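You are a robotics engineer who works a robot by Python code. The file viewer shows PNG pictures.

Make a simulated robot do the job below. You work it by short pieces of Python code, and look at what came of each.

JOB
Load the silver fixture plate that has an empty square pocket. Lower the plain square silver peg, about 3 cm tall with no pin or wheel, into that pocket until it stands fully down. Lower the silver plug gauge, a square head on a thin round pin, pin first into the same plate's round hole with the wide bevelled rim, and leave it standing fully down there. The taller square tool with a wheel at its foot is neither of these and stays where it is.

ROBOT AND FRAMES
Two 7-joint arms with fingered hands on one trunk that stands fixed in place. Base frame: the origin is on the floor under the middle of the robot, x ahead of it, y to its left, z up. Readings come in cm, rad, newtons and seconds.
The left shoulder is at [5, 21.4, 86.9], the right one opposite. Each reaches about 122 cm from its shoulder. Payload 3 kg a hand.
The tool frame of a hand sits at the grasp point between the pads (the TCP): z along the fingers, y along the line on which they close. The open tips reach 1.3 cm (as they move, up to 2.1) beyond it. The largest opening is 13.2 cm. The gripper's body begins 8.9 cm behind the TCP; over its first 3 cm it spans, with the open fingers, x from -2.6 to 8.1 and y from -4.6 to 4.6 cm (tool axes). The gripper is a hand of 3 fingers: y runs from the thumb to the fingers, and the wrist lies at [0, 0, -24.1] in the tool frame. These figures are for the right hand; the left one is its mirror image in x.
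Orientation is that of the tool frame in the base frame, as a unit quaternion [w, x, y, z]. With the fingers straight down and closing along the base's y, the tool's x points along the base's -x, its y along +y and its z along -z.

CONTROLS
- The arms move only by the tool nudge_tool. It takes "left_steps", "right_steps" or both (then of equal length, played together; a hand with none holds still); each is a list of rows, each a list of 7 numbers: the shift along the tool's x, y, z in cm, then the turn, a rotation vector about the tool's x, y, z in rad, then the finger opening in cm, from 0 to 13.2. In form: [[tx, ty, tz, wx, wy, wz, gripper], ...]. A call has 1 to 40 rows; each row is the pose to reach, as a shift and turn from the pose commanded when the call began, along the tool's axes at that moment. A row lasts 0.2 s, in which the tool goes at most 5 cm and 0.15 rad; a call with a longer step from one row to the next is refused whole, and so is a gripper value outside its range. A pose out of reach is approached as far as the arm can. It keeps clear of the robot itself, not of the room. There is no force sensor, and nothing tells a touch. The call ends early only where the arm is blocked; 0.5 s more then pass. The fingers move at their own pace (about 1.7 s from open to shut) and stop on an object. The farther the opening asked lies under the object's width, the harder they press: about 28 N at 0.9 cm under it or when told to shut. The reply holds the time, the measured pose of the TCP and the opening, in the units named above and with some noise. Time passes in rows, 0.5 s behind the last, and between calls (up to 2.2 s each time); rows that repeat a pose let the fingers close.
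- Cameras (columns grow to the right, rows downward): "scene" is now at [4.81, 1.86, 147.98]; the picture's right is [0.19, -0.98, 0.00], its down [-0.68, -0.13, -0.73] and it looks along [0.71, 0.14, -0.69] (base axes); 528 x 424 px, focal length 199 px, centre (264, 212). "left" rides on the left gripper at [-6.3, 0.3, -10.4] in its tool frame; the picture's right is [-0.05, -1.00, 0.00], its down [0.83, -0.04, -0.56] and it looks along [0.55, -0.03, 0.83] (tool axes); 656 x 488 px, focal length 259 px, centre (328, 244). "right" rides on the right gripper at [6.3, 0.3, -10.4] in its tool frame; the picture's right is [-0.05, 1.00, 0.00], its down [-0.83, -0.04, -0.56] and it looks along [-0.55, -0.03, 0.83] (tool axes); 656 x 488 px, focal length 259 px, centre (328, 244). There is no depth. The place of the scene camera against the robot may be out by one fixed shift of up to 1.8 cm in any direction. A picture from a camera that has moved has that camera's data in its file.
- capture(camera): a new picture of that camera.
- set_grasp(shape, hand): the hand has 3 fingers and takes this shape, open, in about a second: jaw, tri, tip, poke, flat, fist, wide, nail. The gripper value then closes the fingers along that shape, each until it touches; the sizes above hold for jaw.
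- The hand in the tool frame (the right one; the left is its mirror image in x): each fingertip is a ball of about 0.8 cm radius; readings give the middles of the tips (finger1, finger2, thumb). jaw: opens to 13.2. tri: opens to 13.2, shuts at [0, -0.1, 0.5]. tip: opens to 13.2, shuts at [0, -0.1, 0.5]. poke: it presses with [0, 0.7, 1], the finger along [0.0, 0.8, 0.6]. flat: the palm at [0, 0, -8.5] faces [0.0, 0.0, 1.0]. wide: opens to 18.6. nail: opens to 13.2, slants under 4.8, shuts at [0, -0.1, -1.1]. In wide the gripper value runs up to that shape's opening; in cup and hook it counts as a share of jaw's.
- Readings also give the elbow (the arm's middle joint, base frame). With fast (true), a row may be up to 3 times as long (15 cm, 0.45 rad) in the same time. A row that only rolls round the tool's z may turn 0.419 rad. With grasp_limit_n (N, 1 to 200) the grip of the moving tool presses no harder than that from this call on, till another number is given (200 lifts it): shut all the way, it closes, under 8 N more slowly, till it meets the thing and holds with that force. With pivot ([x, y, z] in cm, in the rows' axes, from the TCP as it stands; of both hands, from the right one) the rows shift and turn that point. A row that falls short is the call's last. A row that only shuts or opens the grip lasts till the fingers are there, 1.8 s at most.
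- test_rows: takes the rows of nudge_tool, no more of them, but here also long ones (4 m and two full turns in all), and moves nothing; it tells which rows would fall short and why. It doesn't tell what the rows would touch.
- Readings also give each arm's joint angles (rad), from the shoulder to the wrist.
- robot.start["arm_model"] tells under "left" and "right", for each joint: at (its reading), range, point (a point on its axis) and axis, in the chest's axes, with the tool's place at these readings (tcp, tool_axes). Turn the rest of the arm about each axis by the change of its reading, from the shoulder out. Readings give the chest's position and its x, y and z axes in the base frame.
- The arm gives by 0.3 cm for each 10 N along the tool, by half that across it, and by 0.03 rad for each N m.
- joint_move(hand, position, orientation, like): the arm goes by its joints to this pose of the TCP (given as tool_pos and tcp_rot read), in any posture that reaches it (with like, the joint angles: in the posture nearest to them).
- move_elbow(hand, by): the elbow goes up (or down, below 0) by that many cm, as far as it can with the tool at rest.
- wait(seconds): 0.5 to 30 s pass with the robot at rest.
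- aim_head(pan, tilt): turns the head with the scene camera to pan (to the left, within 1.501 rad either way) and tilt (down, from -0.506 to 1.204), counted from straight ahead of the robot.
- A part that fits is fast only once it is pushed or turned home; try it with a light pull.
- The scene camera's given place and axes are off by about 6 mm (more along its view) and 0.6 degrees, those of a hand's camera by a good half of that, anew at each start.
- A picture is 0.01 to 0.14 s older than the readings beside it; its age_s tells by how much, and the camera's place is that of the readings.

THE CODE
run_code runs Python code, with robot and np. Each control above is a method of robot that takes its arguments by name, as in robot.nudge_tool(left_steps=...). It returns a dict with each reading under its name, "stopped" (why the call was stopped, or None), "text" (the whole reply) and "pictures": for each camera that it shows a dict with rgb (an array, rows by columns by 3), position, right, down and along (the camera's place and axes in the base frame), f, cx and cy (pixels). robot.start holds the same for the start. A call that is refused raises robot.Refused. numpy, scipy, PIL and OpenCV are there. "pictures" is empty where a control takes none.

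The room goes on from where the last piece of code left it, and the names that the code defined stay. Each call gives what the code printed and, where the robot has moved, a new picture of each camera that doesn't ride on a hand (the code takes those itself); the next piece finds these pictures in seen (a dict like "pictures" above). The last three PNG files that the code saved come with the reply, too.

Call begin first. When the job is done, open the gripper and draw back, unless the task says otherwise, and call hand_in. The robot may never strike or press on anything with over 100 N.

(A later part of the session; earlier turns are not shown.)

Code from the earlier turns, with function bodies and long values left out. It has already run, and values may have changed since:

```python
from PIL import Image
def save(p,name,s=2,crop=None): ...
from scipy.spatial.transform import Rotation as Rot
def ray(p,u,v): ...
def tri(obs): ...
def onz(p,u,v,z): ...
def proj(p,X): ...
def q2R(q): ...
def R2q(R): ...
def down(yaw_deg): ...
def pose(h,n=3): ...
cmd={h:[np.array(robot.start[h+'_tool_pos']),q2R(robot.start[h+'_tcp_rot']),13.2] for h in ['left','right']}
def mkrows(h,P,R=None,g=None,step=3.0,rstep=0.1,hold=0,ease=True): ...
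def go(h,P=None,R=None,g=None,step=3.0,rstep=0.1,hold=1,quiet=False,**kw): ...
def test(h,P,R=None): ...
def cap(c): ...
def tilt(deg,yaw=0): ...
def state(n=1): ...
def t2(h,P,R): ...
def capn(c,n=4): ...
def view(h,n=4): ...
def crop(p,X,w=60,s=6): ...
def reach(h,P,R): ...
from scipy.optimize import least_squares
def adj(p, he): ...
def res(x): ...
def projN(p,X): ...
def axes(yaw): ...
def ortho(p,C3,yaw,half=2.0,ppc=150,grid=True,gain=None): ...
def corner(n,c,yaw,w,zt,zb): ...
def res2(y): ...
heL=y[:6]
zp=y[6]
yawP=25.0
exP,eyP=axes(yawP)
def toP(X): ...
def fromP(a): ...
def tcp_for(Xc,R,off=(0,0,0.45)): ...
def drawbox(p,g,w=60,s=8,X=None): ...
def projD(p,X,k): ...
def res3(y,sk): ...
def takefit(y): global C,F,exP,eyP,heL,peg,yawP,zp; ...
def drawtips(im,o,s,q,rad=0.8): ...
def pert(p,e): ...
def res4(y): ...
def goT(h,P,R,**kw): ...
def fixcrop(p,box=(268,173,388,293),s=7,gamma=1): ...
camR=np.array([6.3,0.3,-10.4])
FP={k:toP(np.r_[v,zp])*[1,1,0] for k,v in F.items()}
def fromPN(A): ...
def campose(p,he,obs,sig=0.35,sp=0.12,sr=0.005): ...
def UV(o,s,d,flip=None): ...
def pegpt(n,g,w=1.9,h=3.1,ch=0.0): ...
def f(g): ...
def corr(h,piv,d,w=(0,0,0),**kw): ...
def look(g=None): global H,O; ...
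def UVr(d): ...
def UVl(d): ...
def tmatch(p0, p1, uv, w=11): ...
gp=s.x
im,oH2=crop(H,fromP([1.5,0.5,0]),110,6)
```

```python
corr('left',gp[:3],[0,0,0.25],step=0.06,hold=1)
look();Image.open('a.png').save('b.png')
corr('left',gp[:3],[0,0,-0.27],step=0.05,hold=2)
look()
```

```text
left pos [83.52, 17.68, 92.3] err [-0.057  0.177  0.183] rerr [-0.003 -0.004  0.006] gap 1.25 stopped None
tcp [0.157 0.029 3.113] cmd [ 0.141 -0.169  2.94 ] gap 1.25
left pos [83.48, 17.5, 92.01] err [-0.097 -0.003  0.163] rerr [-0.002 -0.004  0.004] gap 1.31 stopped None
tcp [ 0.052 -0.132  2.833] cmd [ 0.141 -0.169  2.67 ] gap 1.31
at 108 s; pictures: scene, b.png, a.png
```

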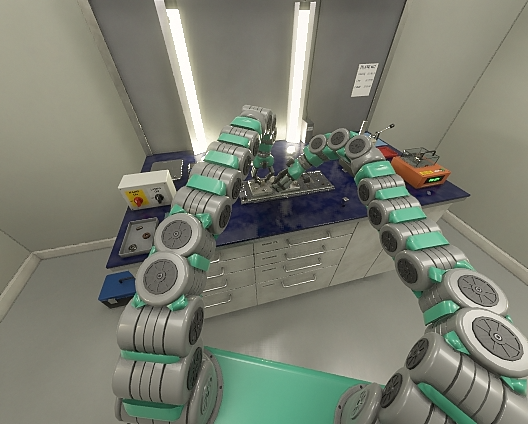

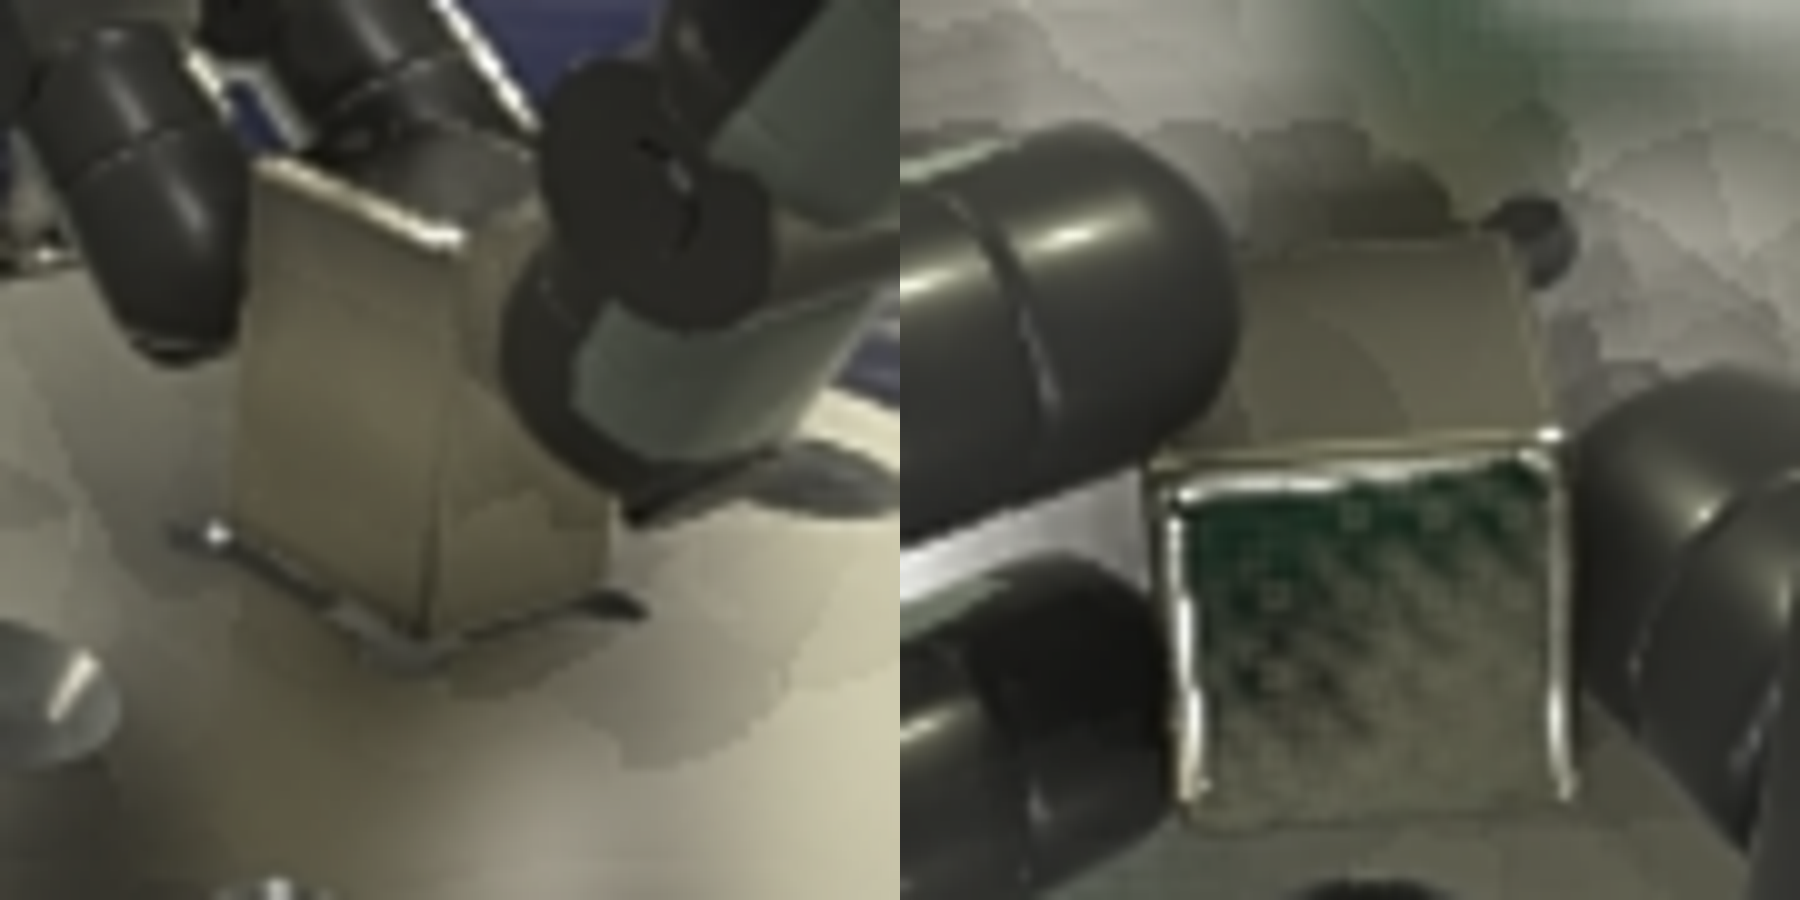

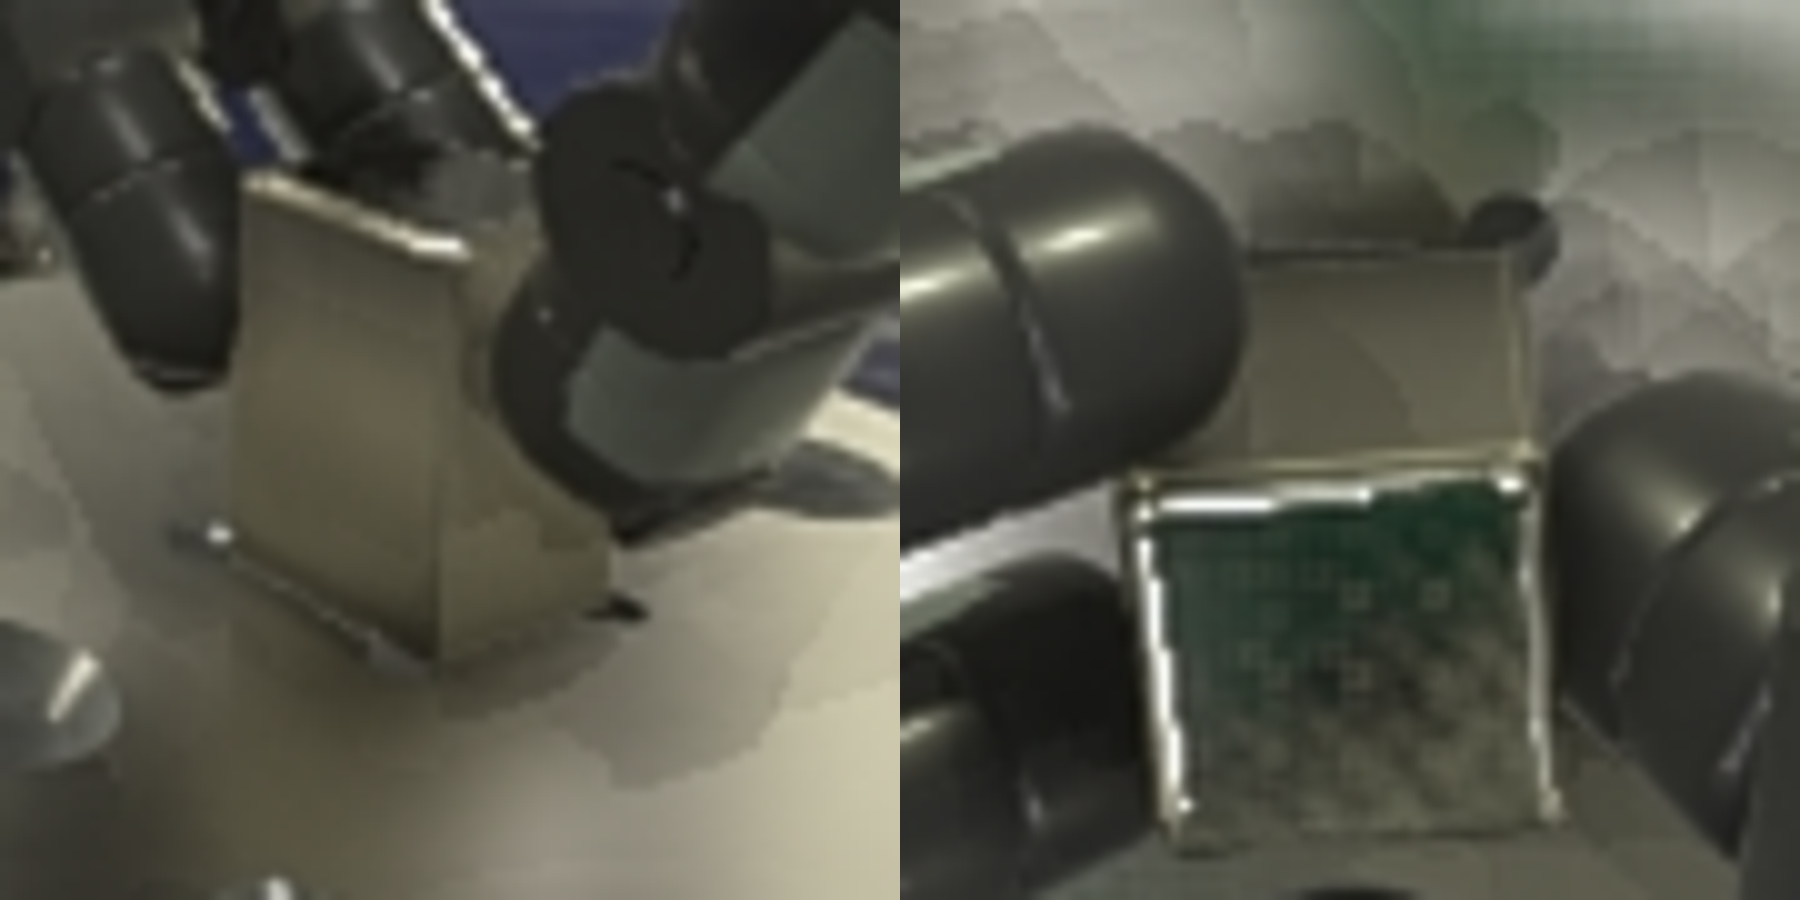

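```python
print(H['r']['left_fingertips'])
corr('left',gp[:3],[0,0,0.55],step=0.14,hold=1)
Po2=cmd['right'][0]-5*exP-1*eyP
Ro2=tilt(45,85)
cpos=Po2+cmd['right'][1].apply(camR);Po2=cpos-Ro2.apply(camR);print(toP(Po2),toP(cpos))
if reach('right',Po2,Ro2): go('right',Po2,Ro2,step=1.5,hold=2)
corr('left',gp[:3],[-2.2,-2.1,0],step=0.4,hold=2)
H=view('left',4);O=view('right',4)
im,oO=crop(O,fromP([-1,-1,1.2]),60,8);a=im[::-1,::-1]
im,oH=crop(H,fromP([-0.5,-1,0]),120,4);Image.fromarray(np.hstack([a,im])).save('a.png');print(oO,oH,H['r']['left_fingertips'])
```

```text
[[-1.23, 1.31, 0.54], [1.16, 1.4, 0.61], [0.0, -1.68, 0.35]]
left pos [83.53, 17.38, 92.42] err [-0.047 -0.123  0.023] rerr [-0.003 -0.002  0.006] gap 1.25 stopped None
[-14.464  -4.807   7.758] [-20.507 -14.957  10.657]
right pos [71.99, 7.31, 96.8] err [-0.186  0.047 -0.135] rerr [ 0.002 -0.003 -0.001] gap 1.08 stopped None
left pos [82.26, 14.72, 92.55] err [-0.177  0.037  0.153] rerr [-0.003 -0.002  0.008] gap 1.25 stopped None
(158, 134) (189, 65) [[-1.17, 1.05, 0.47], [1.27, 1.39, 0.51], [-0.05, -1.54, 0.43]]
at 115 s; pictures: scene, a.png
```

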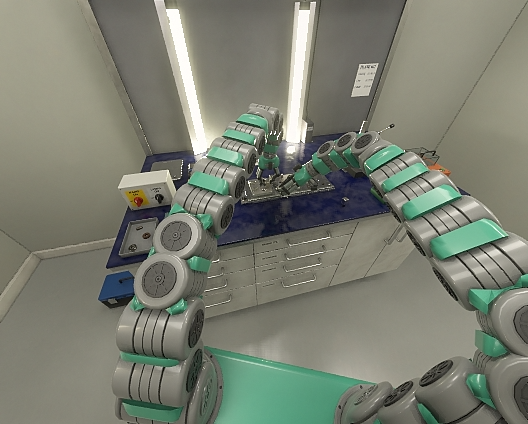

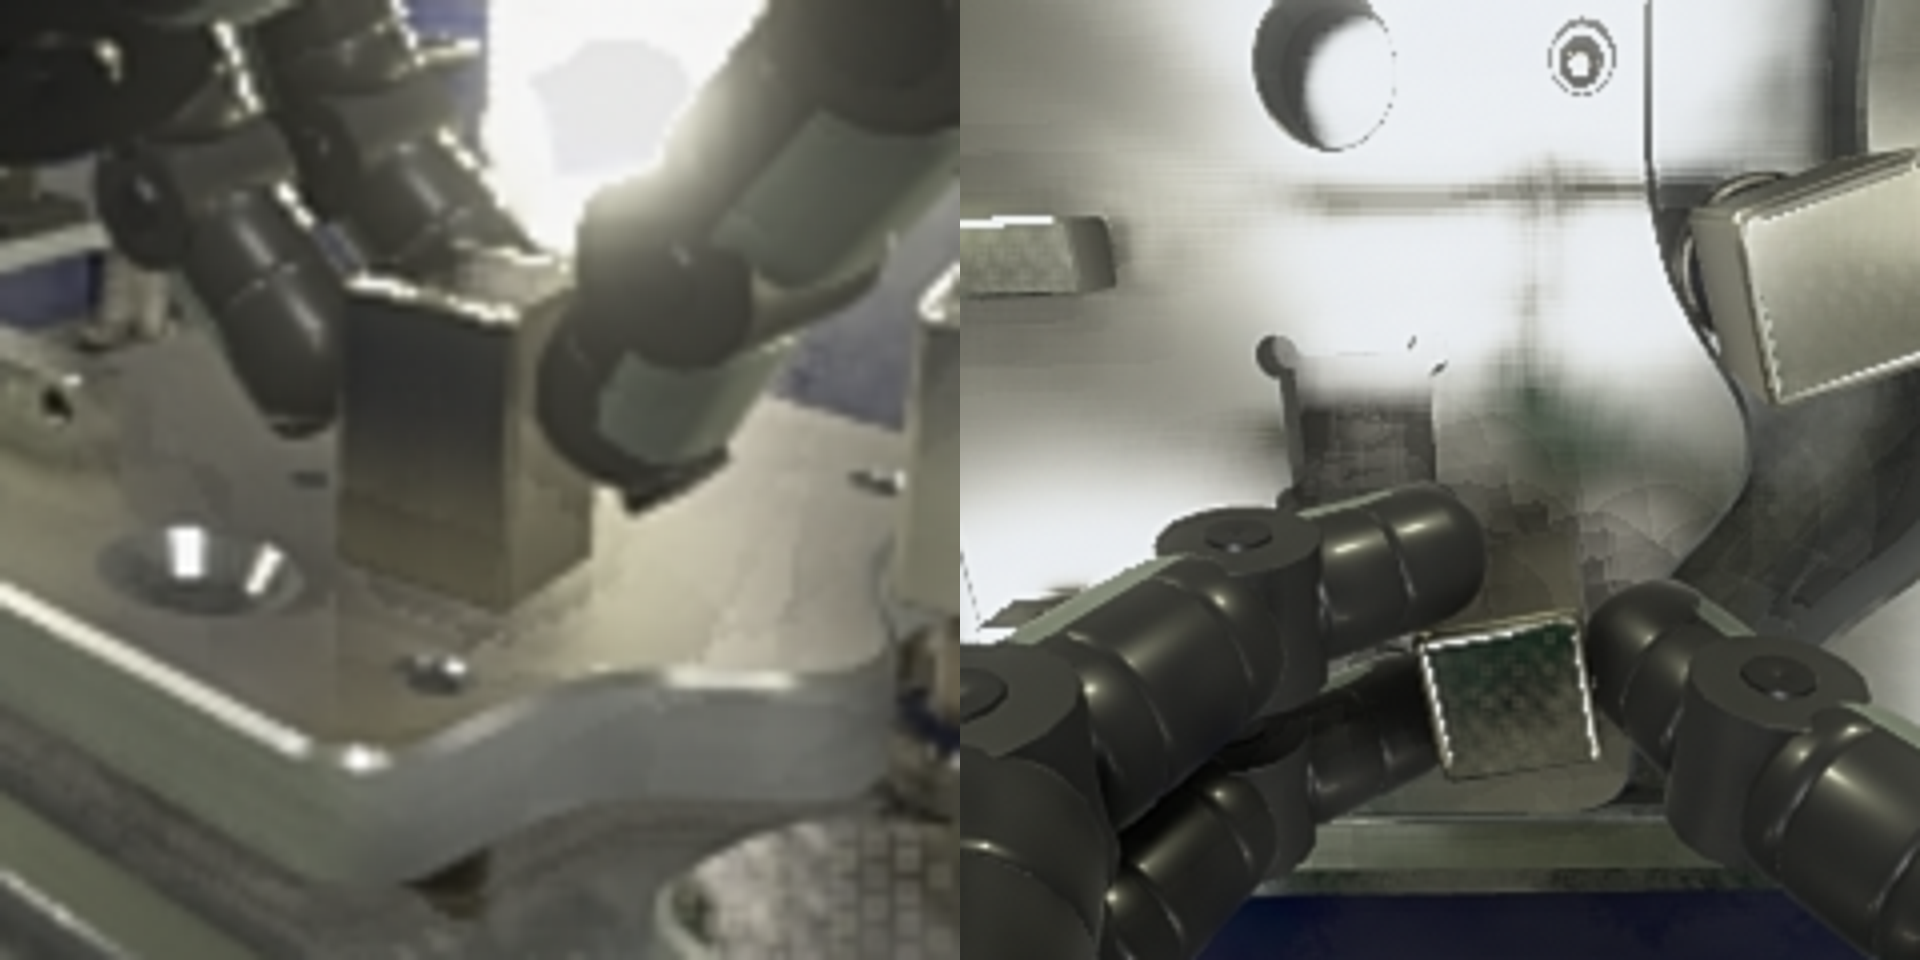

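```python
corr('left',gp[:3],[0,0,-0.48],step=0.16,hold=1)
go('left',g=3.4,hold=5)
H=view('left',4);O=view('right',4)
im,oO=crop(O,fromP([-1,-1,1.2]),60,8);a=im[::-1,::-1]
im,oH=crop(H,fromP([-0.5,-1,0]),120,4);Image.fromarray(np.hstack([a,im])).save('a.png');print(oO,oH,H['r']['left_fingertips'])
```

```text
left pos [82.38, 14.59, 92.01] err [-0.057 -0.093  0.093] rerr [-0.005 -0.002  0.006] gap 1.27 stopped None
left pos [82.38, 14.7, 92.02] err [-0.057  0.017  0.103] rerr [-0.007 -0.004  0.006] gap 3.37 stopped None
(158, 134) (184, 70) [[-1.17, 2.59, 0.47], [1.22, 2.53, 0.61], [0.02, -2.63, 0.33]]
at 119 s; pictures: scene, a.png
```

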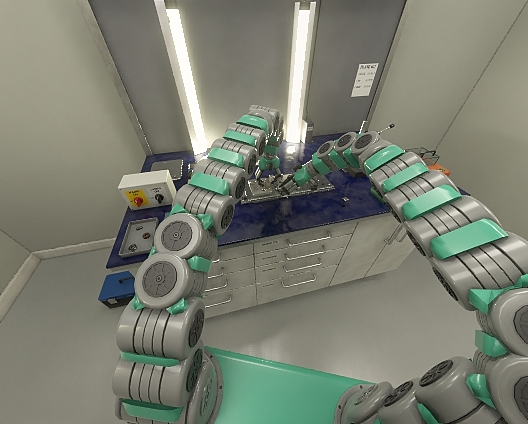

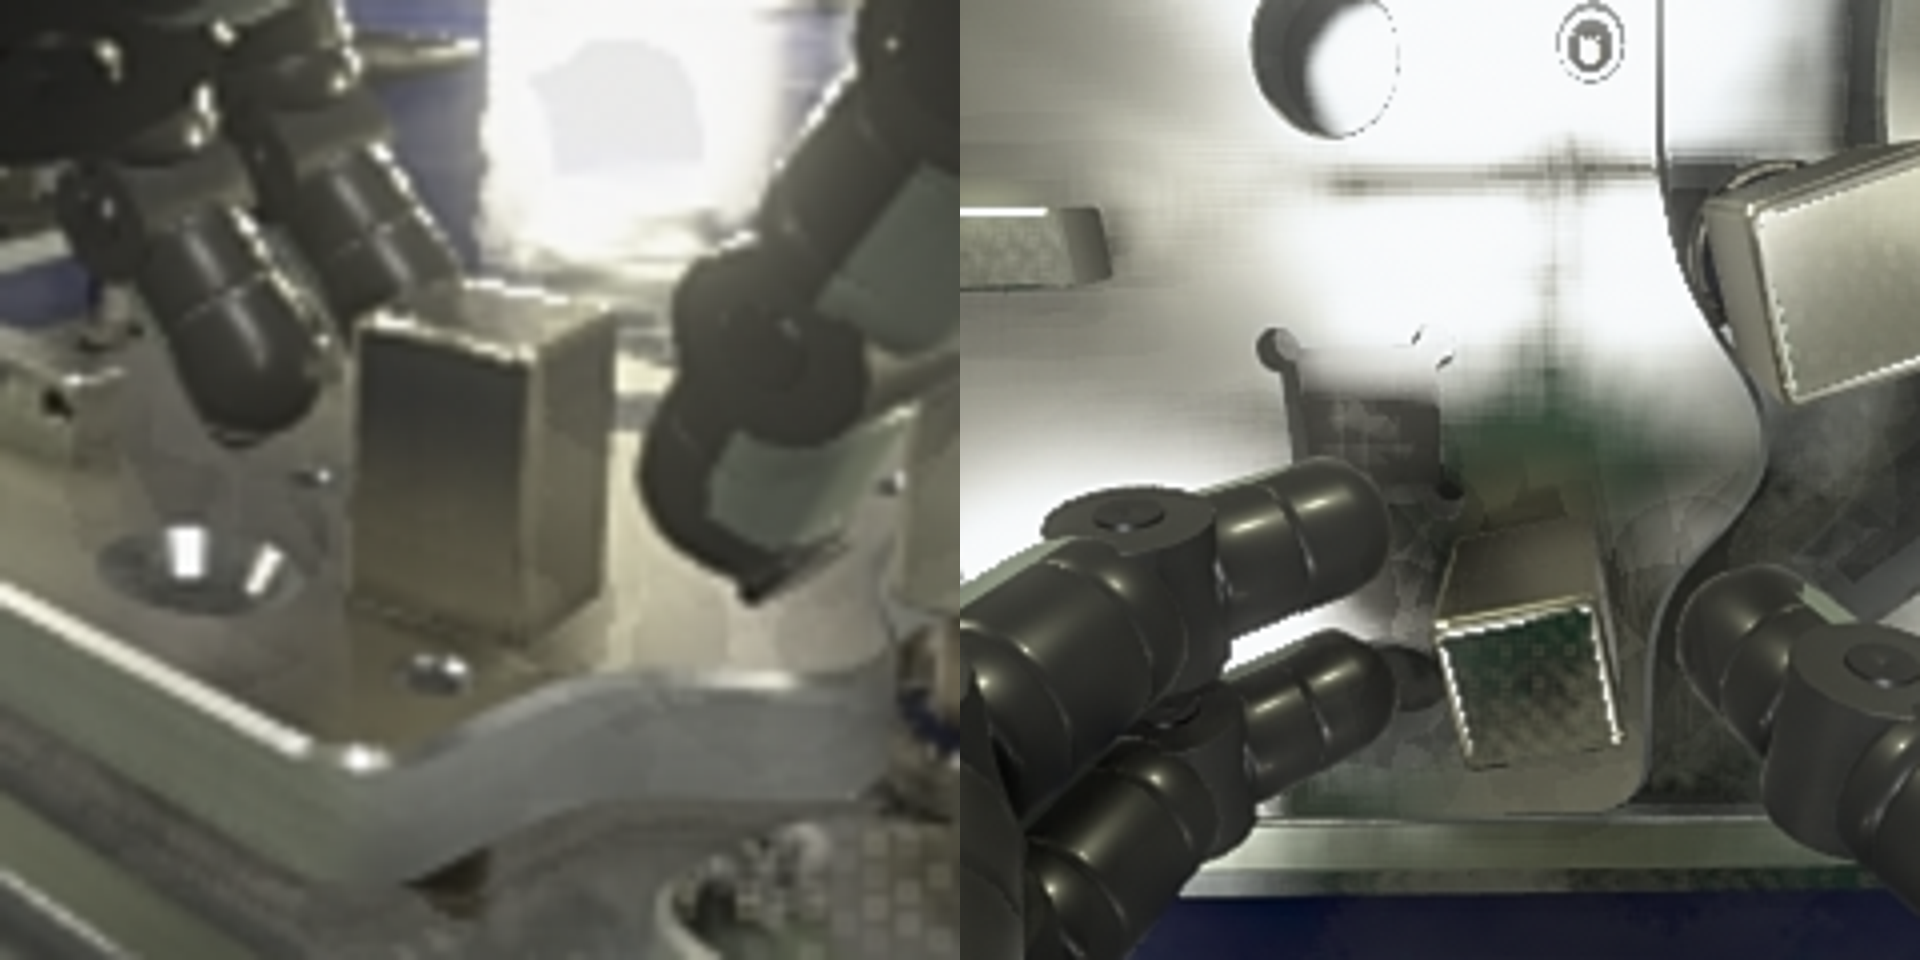

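```python
q=adj(H,heL)
cs=np.array([toP(onz(q,oH[0]+(u-960)/4,oH[1]+v/4,zp+3.05)) for u,v in [(1434,620),(1612,595),(1628,748),(1468,772)]]);print(cs)
c2=cs.mean(0);d=cs[0]+cs[1]-cs[2]-cs[3];d2=cs[0]-cs[1]-cs[2]+cs[3]
y2=(np.degrees(np.arctan2(d[1],d[0]))+np.degrees(np.arctan2(-d2[0],d2[1])))/2;print(c2,y2)
go('left',cmd['left'][0]+[0,0,3.0],g=3.8,step=0.8,hold=1)
Ro=tilt(45,yawP+40);cpos=fromP([-6.5,-21.5,9.8]);Po=cpos-Ro.apply(camR);print(toP(Po))
mid=fromP([-10,-15,9])
if reach('right',mid,cmd['right'][1]) and reach('right',Po,Ro):
    go('right',mid,step=2,hold=0);go('right',Po,Ro,step=2,hold=2)
Rg=tilt(33,yawP+y2)
Pg=tcp_for(fromP([c2[0],c2[1],3.08-0.95]),Rg,(0,-0.05,0.48))
if reach('left',Pg+[0,0,3],Rg): go('left',Pg+[0,0,3],Rg,step=1,rstep=0.06,hold=2)
H=view('left',4);O=view('right',4)
im,oO=crop(O,fromP([-1,-1,2]),80,6);a=im[::-1,::-1]
im,oH=crop(H,fromP([-0.5,-1,0]),120,4);Image.fromarray(np.hstack([a,im])).save('a.png');print(oO,oH,H['r']['left_fingertips'])
```

```text
[[-1.487 -1.103  3.05 ]
 [-1.235 -3.089  3.05 ]
 [-3.167 -3.285  3.05 ]
 [-3.458 -1.369  3.05 ]]
[-2.337 -2.211  3.05 ] 7.331273066317374
left pos [82.21, 14.8, 95.09] err [-0.227  0.117  0.173] rerr [-0.004 -0.004  0.004] gap 3.8 stopped None
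[  2.739 -14.139   6.901]
right pos [80.2, -0.14, 98.13] err [-0.241  0.048 -0.047] rerr [-0.003  0.     0.002] gap 1.08 stopped None
right pos [91.41, 5.77, 96.03] err [-0.286 -0.071 -0.048] rerr [-0.001  0.004  0.004] gap 1.08 stopped None
left pos [82.02, 14.64, 94.74] err [0.109 0.113 0.03 ] rerr [-0.006  0.005  0.004] gap 3.8 stopped None
(421, 98) (195, 84) [[-1.21, 2.66, 0.5], [1.22, 2.76, 0.51], [-0.09, -2.78, 0.43]]
at 127 s; pictures: scene, a.png
```

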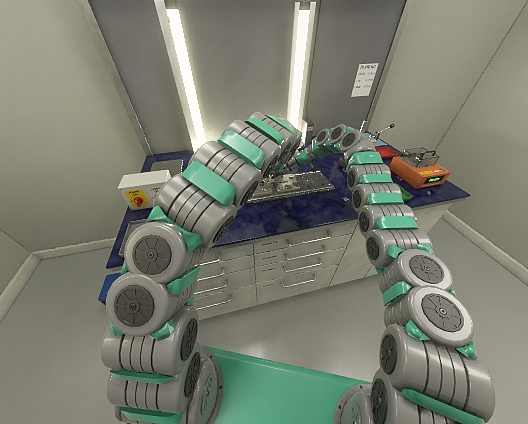

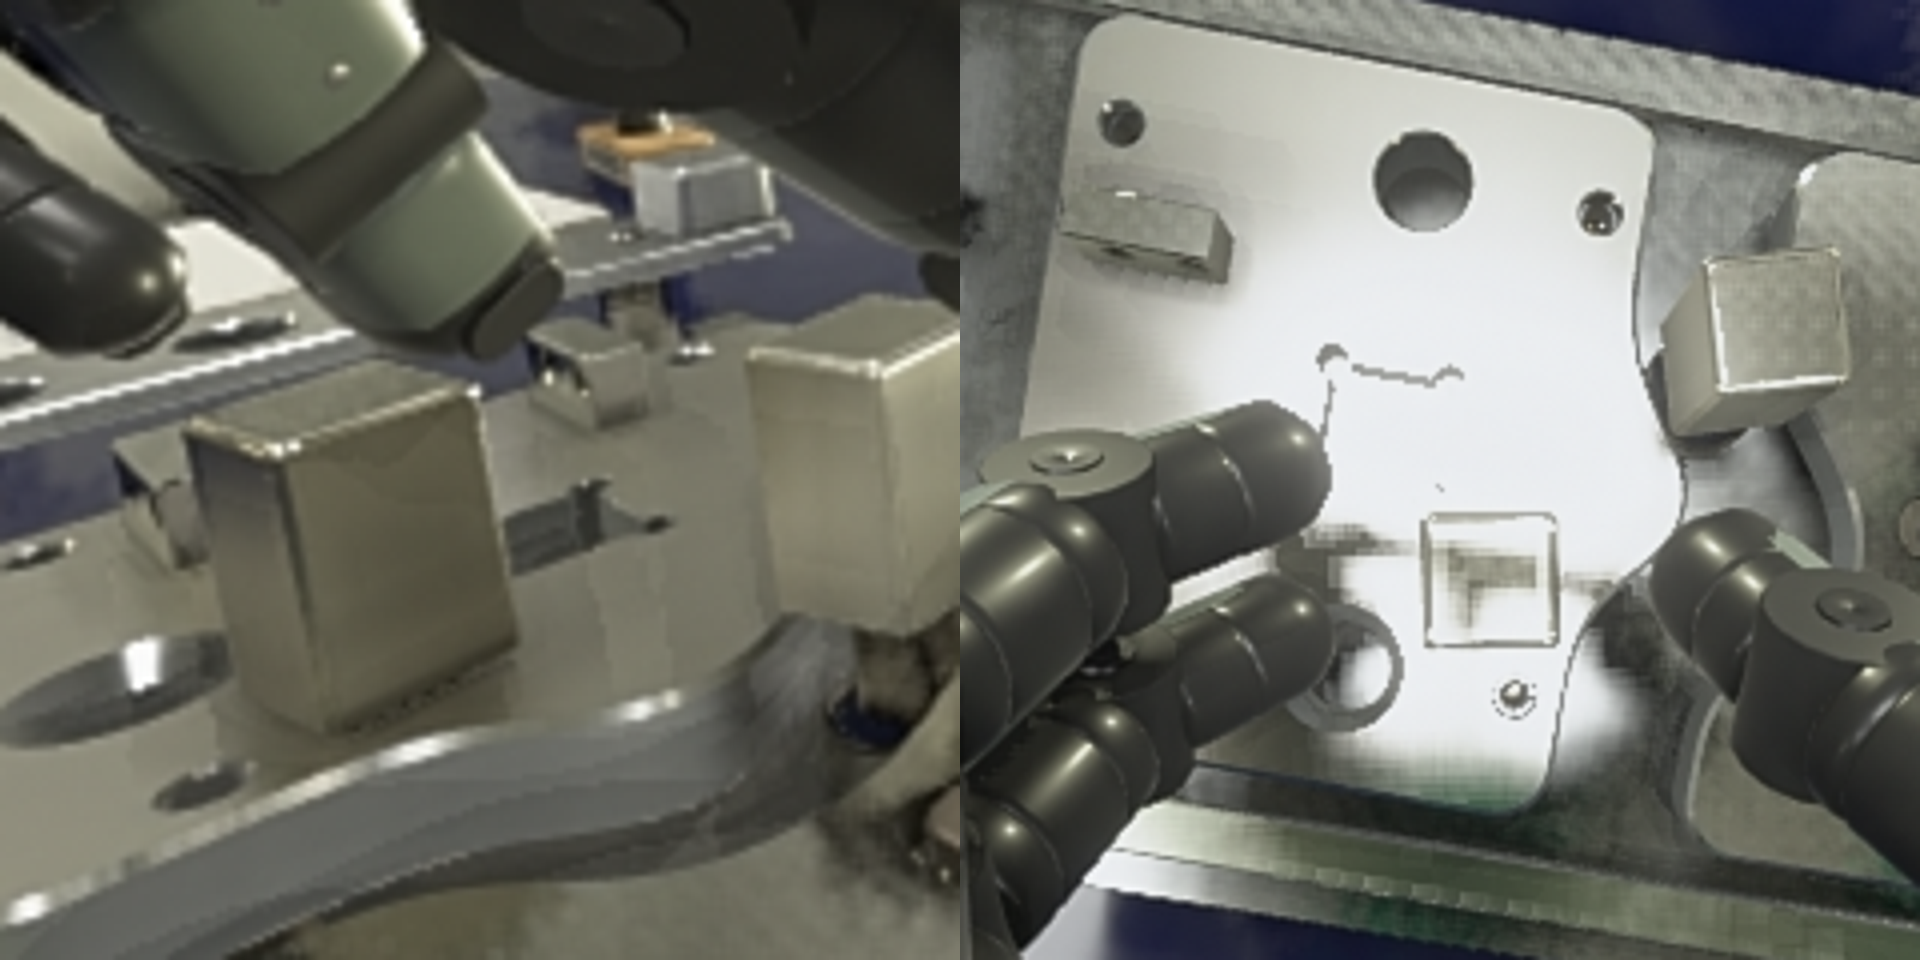

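```python
def UVb(d): return UV(oH,4,{n:(u-960,v) for n,(u,v) in d.items()})
qH=campose(H,heL,UVb({'bFL':(1122,122),'bFR':(1600,213),'h2':(1424,181),'bNR':(1514,698),'h1':(1342,667),'FL':(1332,359)}),sp=0.1,sr=0.004)
cs=np.array([toP(onz(qH,*uv,zp+3.05)) for uv in UVb({0:(1424,511),1:(1559,513),2:(1560,648),3:(1424,647)}).values()]);print(cs)
c2=cs.mean(0);d=cs[0]+cs[1]-cs[2]-cs[3];d2=cs[0]-cs[1]-cs[2]+cs[3]
y2=(np.degrees(np.arctan2(d[1],d[0]))+np.degrees(np.arctan2(-d2[0],d2[1])))/2;print(c2,y2,np.linalg.norm(d)/2,np.linalg.norm(d2)/2)
Rg=tilt(33,yawP+y2)
Pg=tcp_for(fromP([c2[0],c2[1],3.08-0.95]),Rg,(0,-0.05,0.48))
go('left',Pg+[0.05,0,-0.08],Rg,g=3.0,step=0.5,hold=3)
H=view('left',4);O=view('right',4)
im,oO=crop(O,fromP([-1,-1,1.5]),60,8);a=im[::-1,::-1]
Image.fromarray(np.hstack([a,fixcrop(H,(268,173,388,293),8)])).save('a.png');print(oO,H['r']['left_fingertips'])
q=adj(H,heL);print('pred',[(proj(q,H['P']+H['R'].apply(t))-[268,173])*8+[960,0] for t in [[-1.2,2.3,.52],[1.2,2.3,.52],[0,-2.4,.42],[0,-0.05,0.48]]])
print('want',[(proj(q,H['P']+H['R'].apply([0,-0.05,0.48])+(H['R']*Rg.inv()).apply(axes(yawP+y2)[0]*a*.96+axes(yawP+y2)[1]*b*.96+[0,0,.92]))-[268,173])*8+[960,0] for a,b in [(1,1),(1,-1),(-1,-1),(-1,1)]])
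```

```text
cam [-0.003  0.001  0.     0.046 -0.113 -0.065] res [ 0.123  0.176  0.066  0.099 -0.098 -0.052  0.328 -0.216 -0.372  0.138
  0.05  -0.13 ]
[[-1.516 -1.096  3.05 ]
 [-1.211 -2.964  3.05 ]
 [-3.077 -3.309  3.05 ]
 [-3.391 -1.421  3.05 ]]
[-2.299 -2.197  3.05 ] 9.748593381850656 1.900249981986502 1.9035198792795744
left pos [81.85, 14.61, 91.57] err [-0.144  0.065 -0.06 ] rerr [-0.004  0.002  0.003] gap 3.06 stopped None
(440, 112) [[-1.18, 2.32, 0.51], [1.21, 2.28, 0.41], [-0.02, -2.4, 0.38]]
pred [array([1024.479,  242.304]), array([1047.056,  590.506]), array([1817.252,  468.664]), array([1427.757,  446.415])]
want [array([1266.358,  258.739]), array([1610.895,  274.853]), array([1595.821,  618.513]), array([1252.023,  604.177])]
at 131 s; pictures: scene, a.png
```

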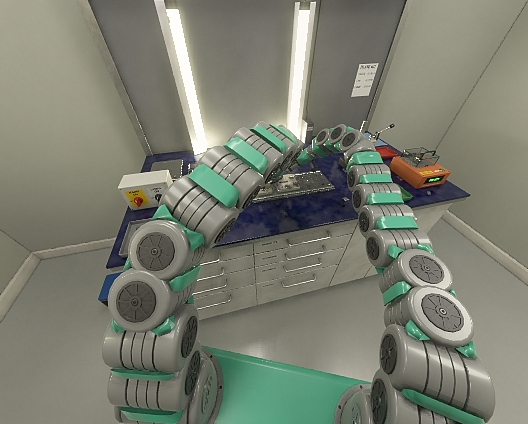

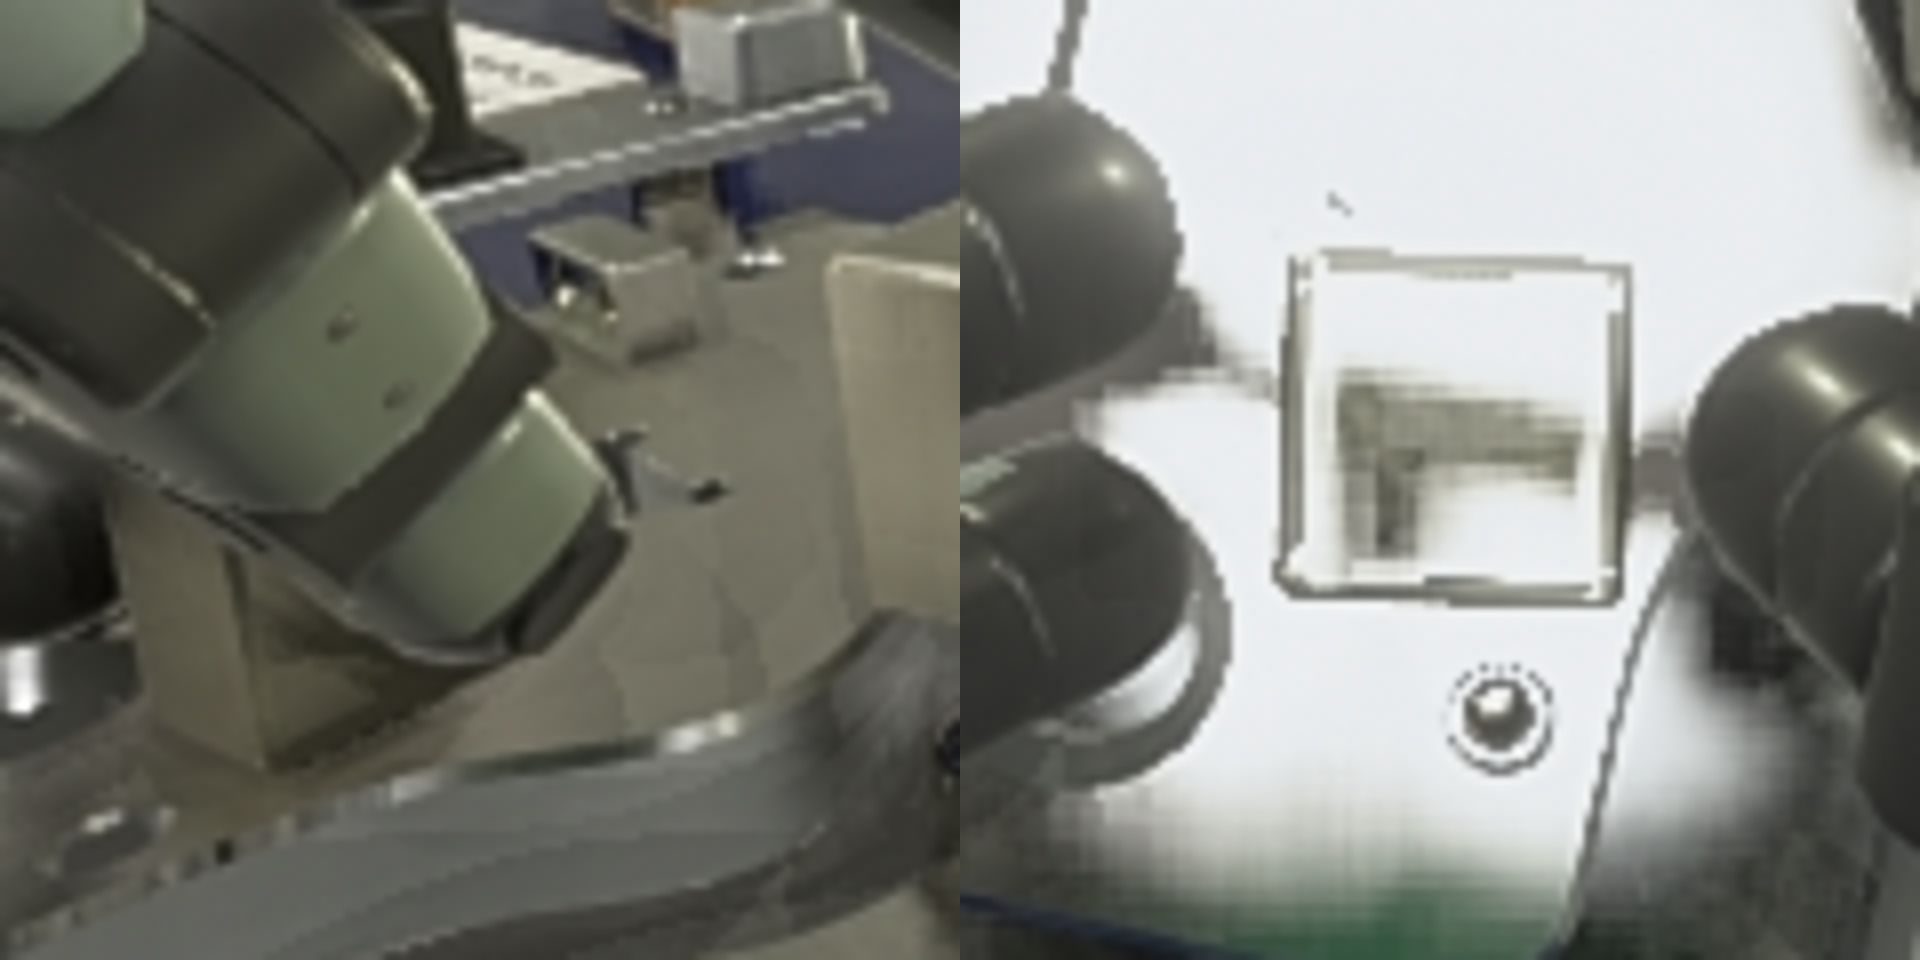

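```python
go('left',cmd['left'][0]-0.11*axes(yawP+y2)[1]+0.02*axes(yawP+y2)[0],hold=2)
r=go('left',g=0,hold=4,grasp_limit_n=7);A1=capn('left',3);print(r['left_fingertips'])
r=go('left',g=0,hold=4,grasp_limit_n=18);A2=capn('left',3);print(r['left_fingertips'])
corr('left',gp[:3],[0,0,0.4],step=0.13,hold=2)
robot.wait(seconds=2)
H=view('left',4);O=view('right',4);print(H['r']['left_fingertips'])
Image.fromarray(np.hstack([fixcrop(p,(278,178,378,278),6) for p in [A1,A2,H]])).save('a.png')
im,oO=crop(O,fromP([-1,-1,1.5]),60,8);Image.fromarray(im[::-1,::-1]).save('b.png')
```

```text
left pos [81.97, 14.54, 91.7] err [-0.102  0.075  0.07 ] rerr [-0.005  0.002  0.005] gap 3.06 stopped None
left pos [81.97, 14.54, 91.7] err [-0.102  0.075  0.07 ] rerr [-0.005  0.002  0.005] gap 1.62 stopped None
[[-1.24, 1.64, 0.56], [1.27, 1.57, 0.49], [0.02, -1.54, 0.39]]
left pos [81.97, 14.54, 91.7] err [-0.102  0.075  0.07 ] rerr [-0.002  0.002  0.005] gap 1.57 stopped None
[[-1.21, 1.46, 0.45], [1.27, 1.52, 0.46], [0.05, -1.43, 0.3]]
left pos [81.95, 14.46, 92.07] err [-0.122 -0.005  0.04 ] rerr [-0.003  0.002  0.006] gap 1.57 stopped None
[[-1.21, 1.46, 0.45], [1.27, 1.52, 0.46], [0.05, -1.43, 0.3]]
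at 139 s; pictures: scene, a.png, b.png
```

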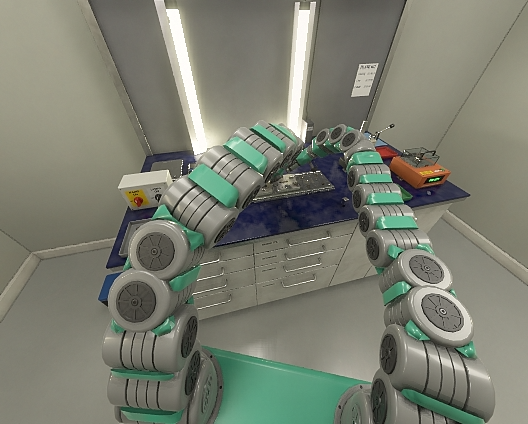

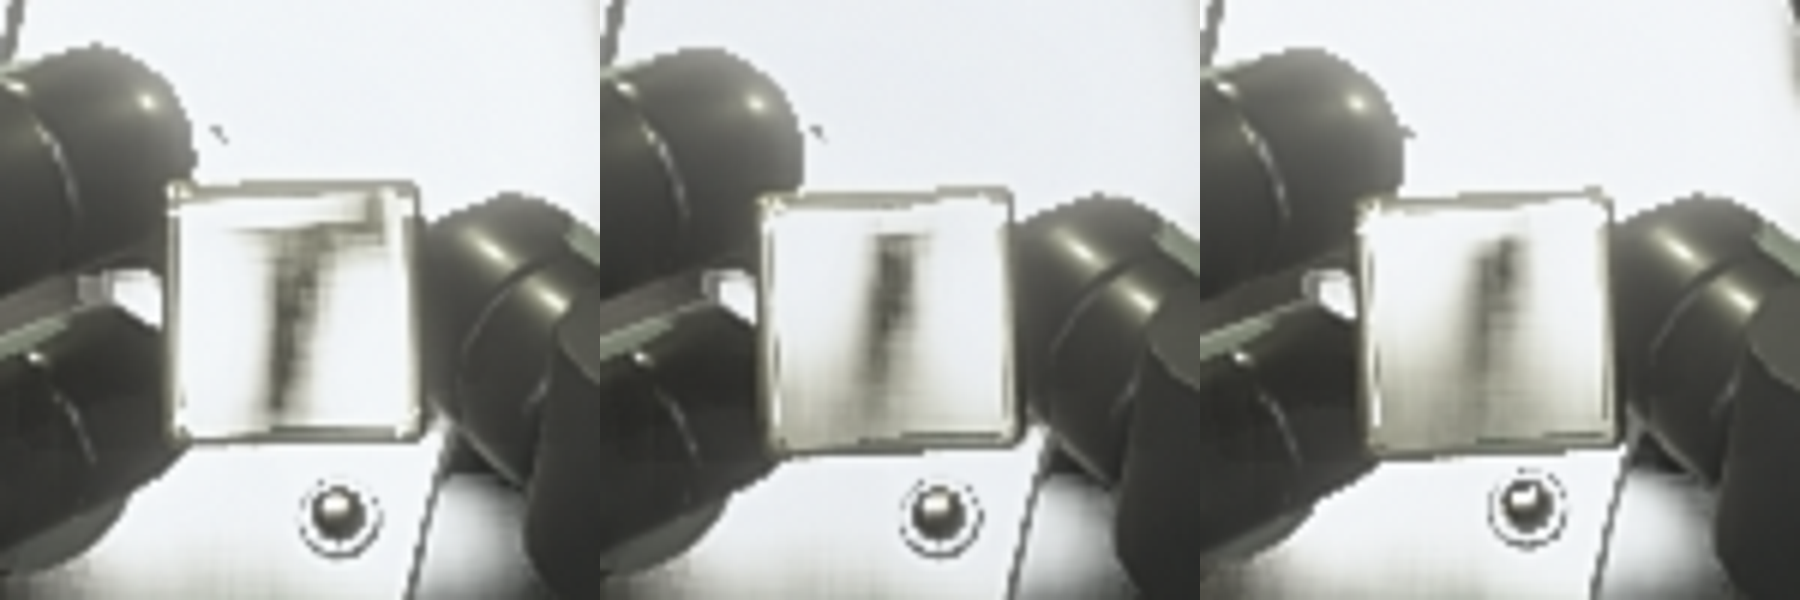

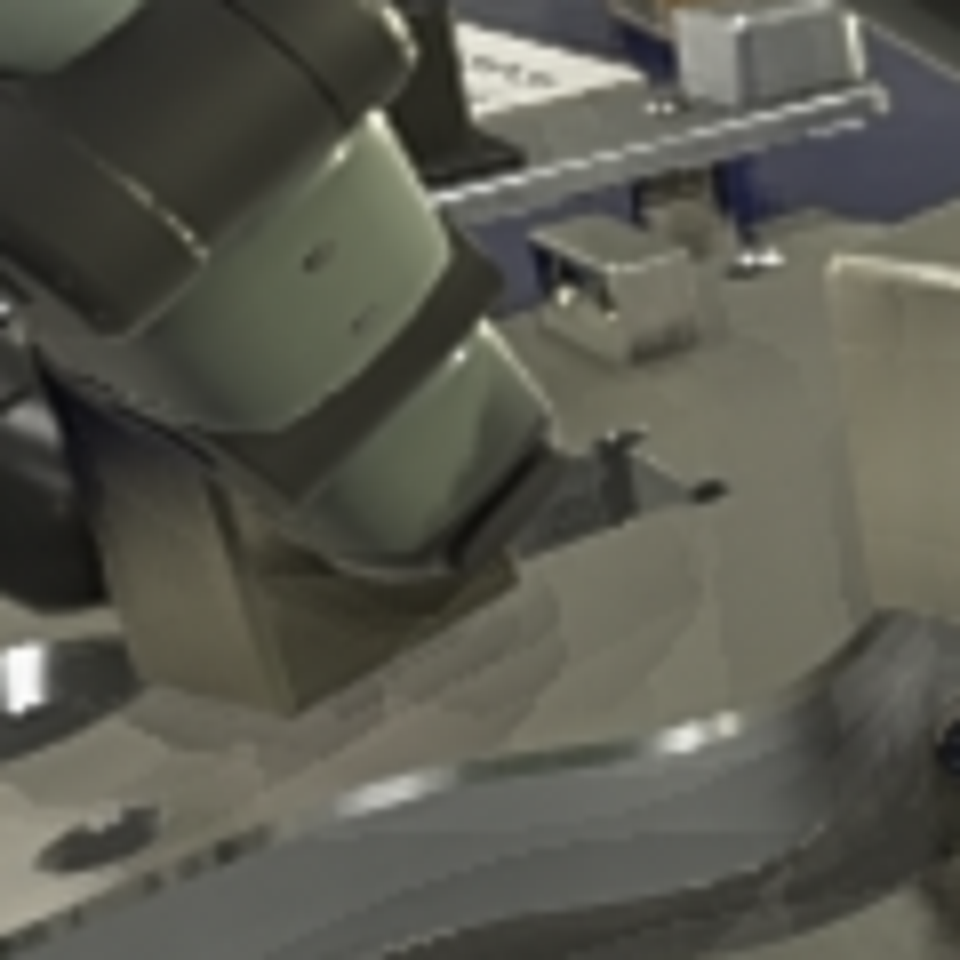

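```python
FP.update({'pNRt':np.array([-3.077,-3.309,3.04]),'pFRt':np.array([-1.211,-2.964,3.04]),'pNLt':np.array([-3.391,-1.421,3.04]),'pNRb':np.array([-3.077,-3.309,0.02]),'pFRb':np.array([-1.211,-2.964,0.02])})
qO=campose(O,np.zeros(6),UV((421,98),6,{'bNR':(200,786),'FR':(652,524),'FL':(594,487),'bFL':(688,352),'bNL':(38,553),'h1':(115,690),'pNRt':(281,455),'pFRt':(478,392),'pNLt':(183,427),'pNRb':(325,732),'pFRb':(520,648)},960),sp=0.3,sr=0.008,sig=0.5)
im,oH=crop(H,fromP([-0.5,0,0]),140,4);Image.fromarray(im).save('a.png');print(oH,oO)
```

```text
cam [ 0.005 -0.008  0.002  0.204 -0.14  -0.548] res [ 0.5    0.566 -0.213 -0.014  0.984  0.23  -0.513 -0.732  0.849  0.058
 -1.245  1.291  1.083 -0.803 -0.074  0.29   0.059 -0.029 -1.007 -1.332
 -0.475  0.309]
(154, 54) (440, 112)
at 139 s; pictures: a.png
```

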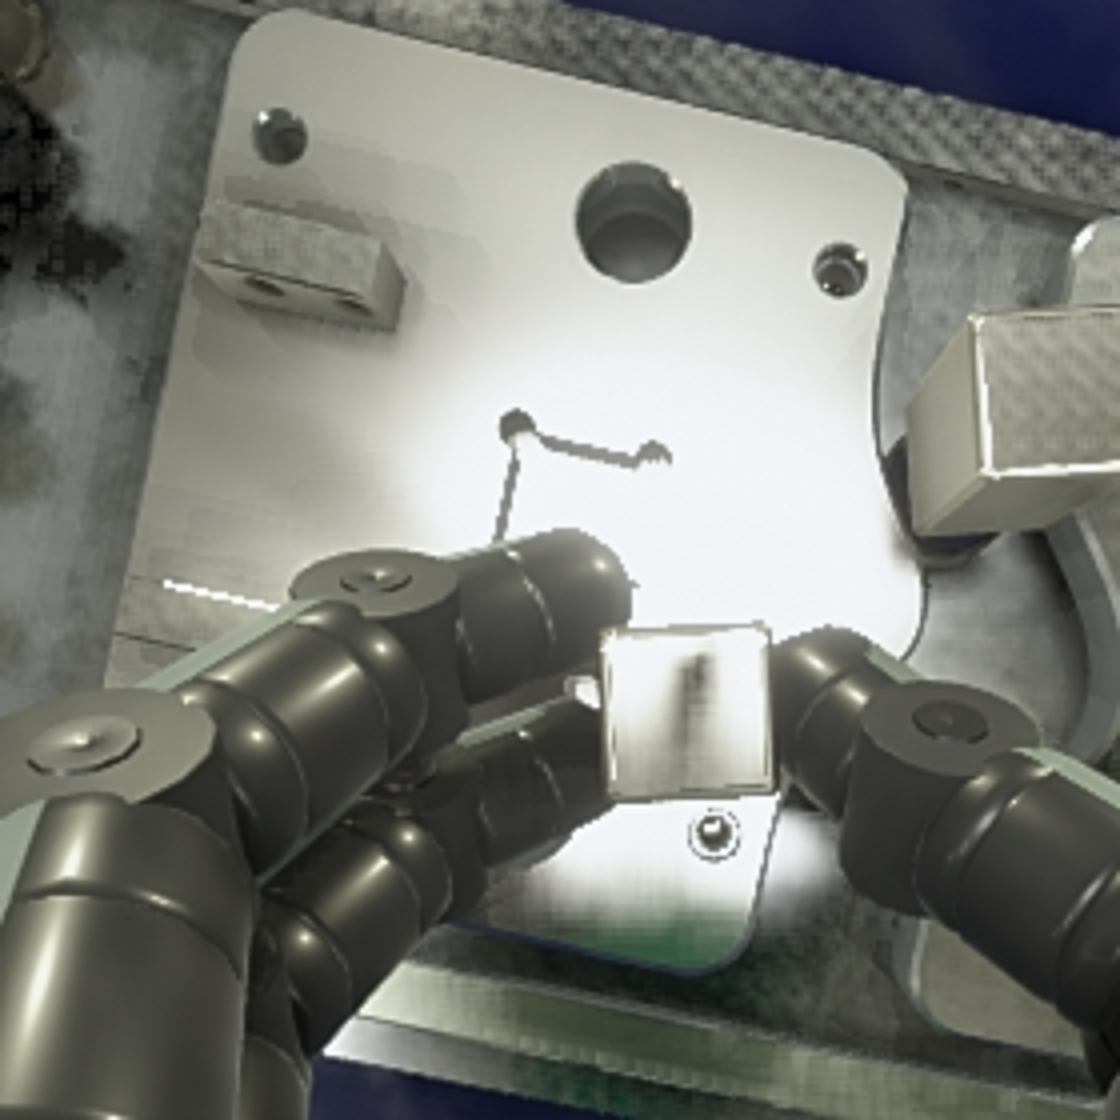

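```python
qH=campose(H,heL,UV(oH,4,{'bFL':(279,136),'h2':(634,222),'bFR':(840,269),'FL':(518,427),'FR':(653,459),'bNR':(714,834)}),sp=0.1,sr=0.004)
oa=UV((278,178),6,{n:(u-1200,v) for n,(u,v) in {'tFL':(1355,198),'tFR':(1612,186),'tNR':(1622,450),'tNL':(1368,464)}.items()})
ob=UV(oO,8,{'bNR':(293,716),'bFR':(522,578),'bNL':(140,680)},960)
ol=UV(oO,8,{'NR':(207,480),'NL':(62,420)},960)
def linedist(q,A,B,uv):
    a,b=proj(q,A),proj(q,B);d=(b-a)/np.linalg.norm(b-a);e=uv-a;return e[0]*d[1]-e[1]*d[0]
def f2(g):
    return np.r_[np.concatenate([(proj(qH,pegpt(n,g,1.91,3.05))-uv)/0.4 for n,uv in oa.items()]+[(proj(qO,pegpt(n,g,1.91,3.05,0.02))-uv)/0.7 for n,uv in ob.items()]),[linedist(qO,pegpt('b'+n,g,1.91,3.05,.02),pegpt('t'+n,g,1.91,3.05,.02),uv)/0.8 for n,uv in ol.items()],g[3:5]/0.2]
s=least_squares(f2,[-2.2,-2.2,.4,0,0,0.2]);gp=s.x;print(gp,np.degrees(gp[3:6]),s.fun,np.sqrt(np.diag(np.linalg.inv(s.jac.T@s.jac))))
Rpeg=Rot.from_rotvec(gp[3:6]);print('axis',Rpeg.apply([0,0,1]),'tcp',toP(H['P']))
```

```text
cam [-0.001  0.001 -0.001 -0.018 -0.009  0.024] res [ 0.293  0.045 -0.223 -0.089 -0.118  0.219 -0.501 -0.214  0.431 -0.212
  0.117  0.27 ]
[-2.272 -2.224  0.523 -0.019 -0.086  0.265] [-1.096 -4.915 15.207] [-1.487  0.846  1.17   0.701  1.181 -0.59  -0.777 -1.35   0.7   -0.256
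 -0.461 -0.272 -0.494  0.372  0.497 -1.41  -0.096 -0.429] [0.027 0.096 0.036 0.032 0.013 0.006]
axis [-0.087  0.008  0.996] tcp [-2.585 -2.277  2.883]
at 139 s; pictures: none, as the robot has not moved
```

```python
Rwant=Rot.from_rotvec([0.08,-0.075,0])
dR=(Rwant*Rpeg.inv()).as_rotvec()
corr('left',gp[:3],[0,0,0.3],step=0.15,hold=0)
piv=gp[:3]+[0,0,0.3]
corr('left',piv,np.array([0.15,0.15,0.8])-piv,dR,step=0.4,rstep=0.04,hold=2)
def look2():
    global H,O,oH
    H=view('left',4);O=capn('right',4)
    a=np.array(Image.fromarray(np.clip(O['rgb'],0,255).astype(np.uint8)).crop((440,122,540,222)).resize((1000,1000),Image.BICUBIC))[::-1,::-1]
    oH=(203,68);b=fixcrop(H,(203,68,453,318),4)
    Image.fromarray(np.hstack([a,b])).save('a.png');Image.fromarray(fixcrop(H,(278,178,378,278),8)).save('b.png')
    print('tcp',toP(H['P']),'cmd',toP(cmd['left'][0]),'gap',H['r']['left_finger_gap'],H['r']['left_fingertips'])
look2()
```

```text
left pos [82.07, 14.48, 92.54] err [-0.002  0.015  0.21 ] rerr [-0.005  0.001  0.006] gap 1.57 stopped None
left pos [83.34, 17.54, 92.39] err [-0.043  0.095  0.1  ] rerr [-0.003 -0.005 -0.001] gap 1.54 stopped None
tcp [-0.069 -0.012  3.213] cmd [-0.059 -0.143  3.113] gap 1.43 [[-1.16, 1.43, 0.41], [1.27, 1.52, 0.46], [0.05, -1.62, 0.45]]
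at 142 s; pictures: scene, a.png, b.png
```

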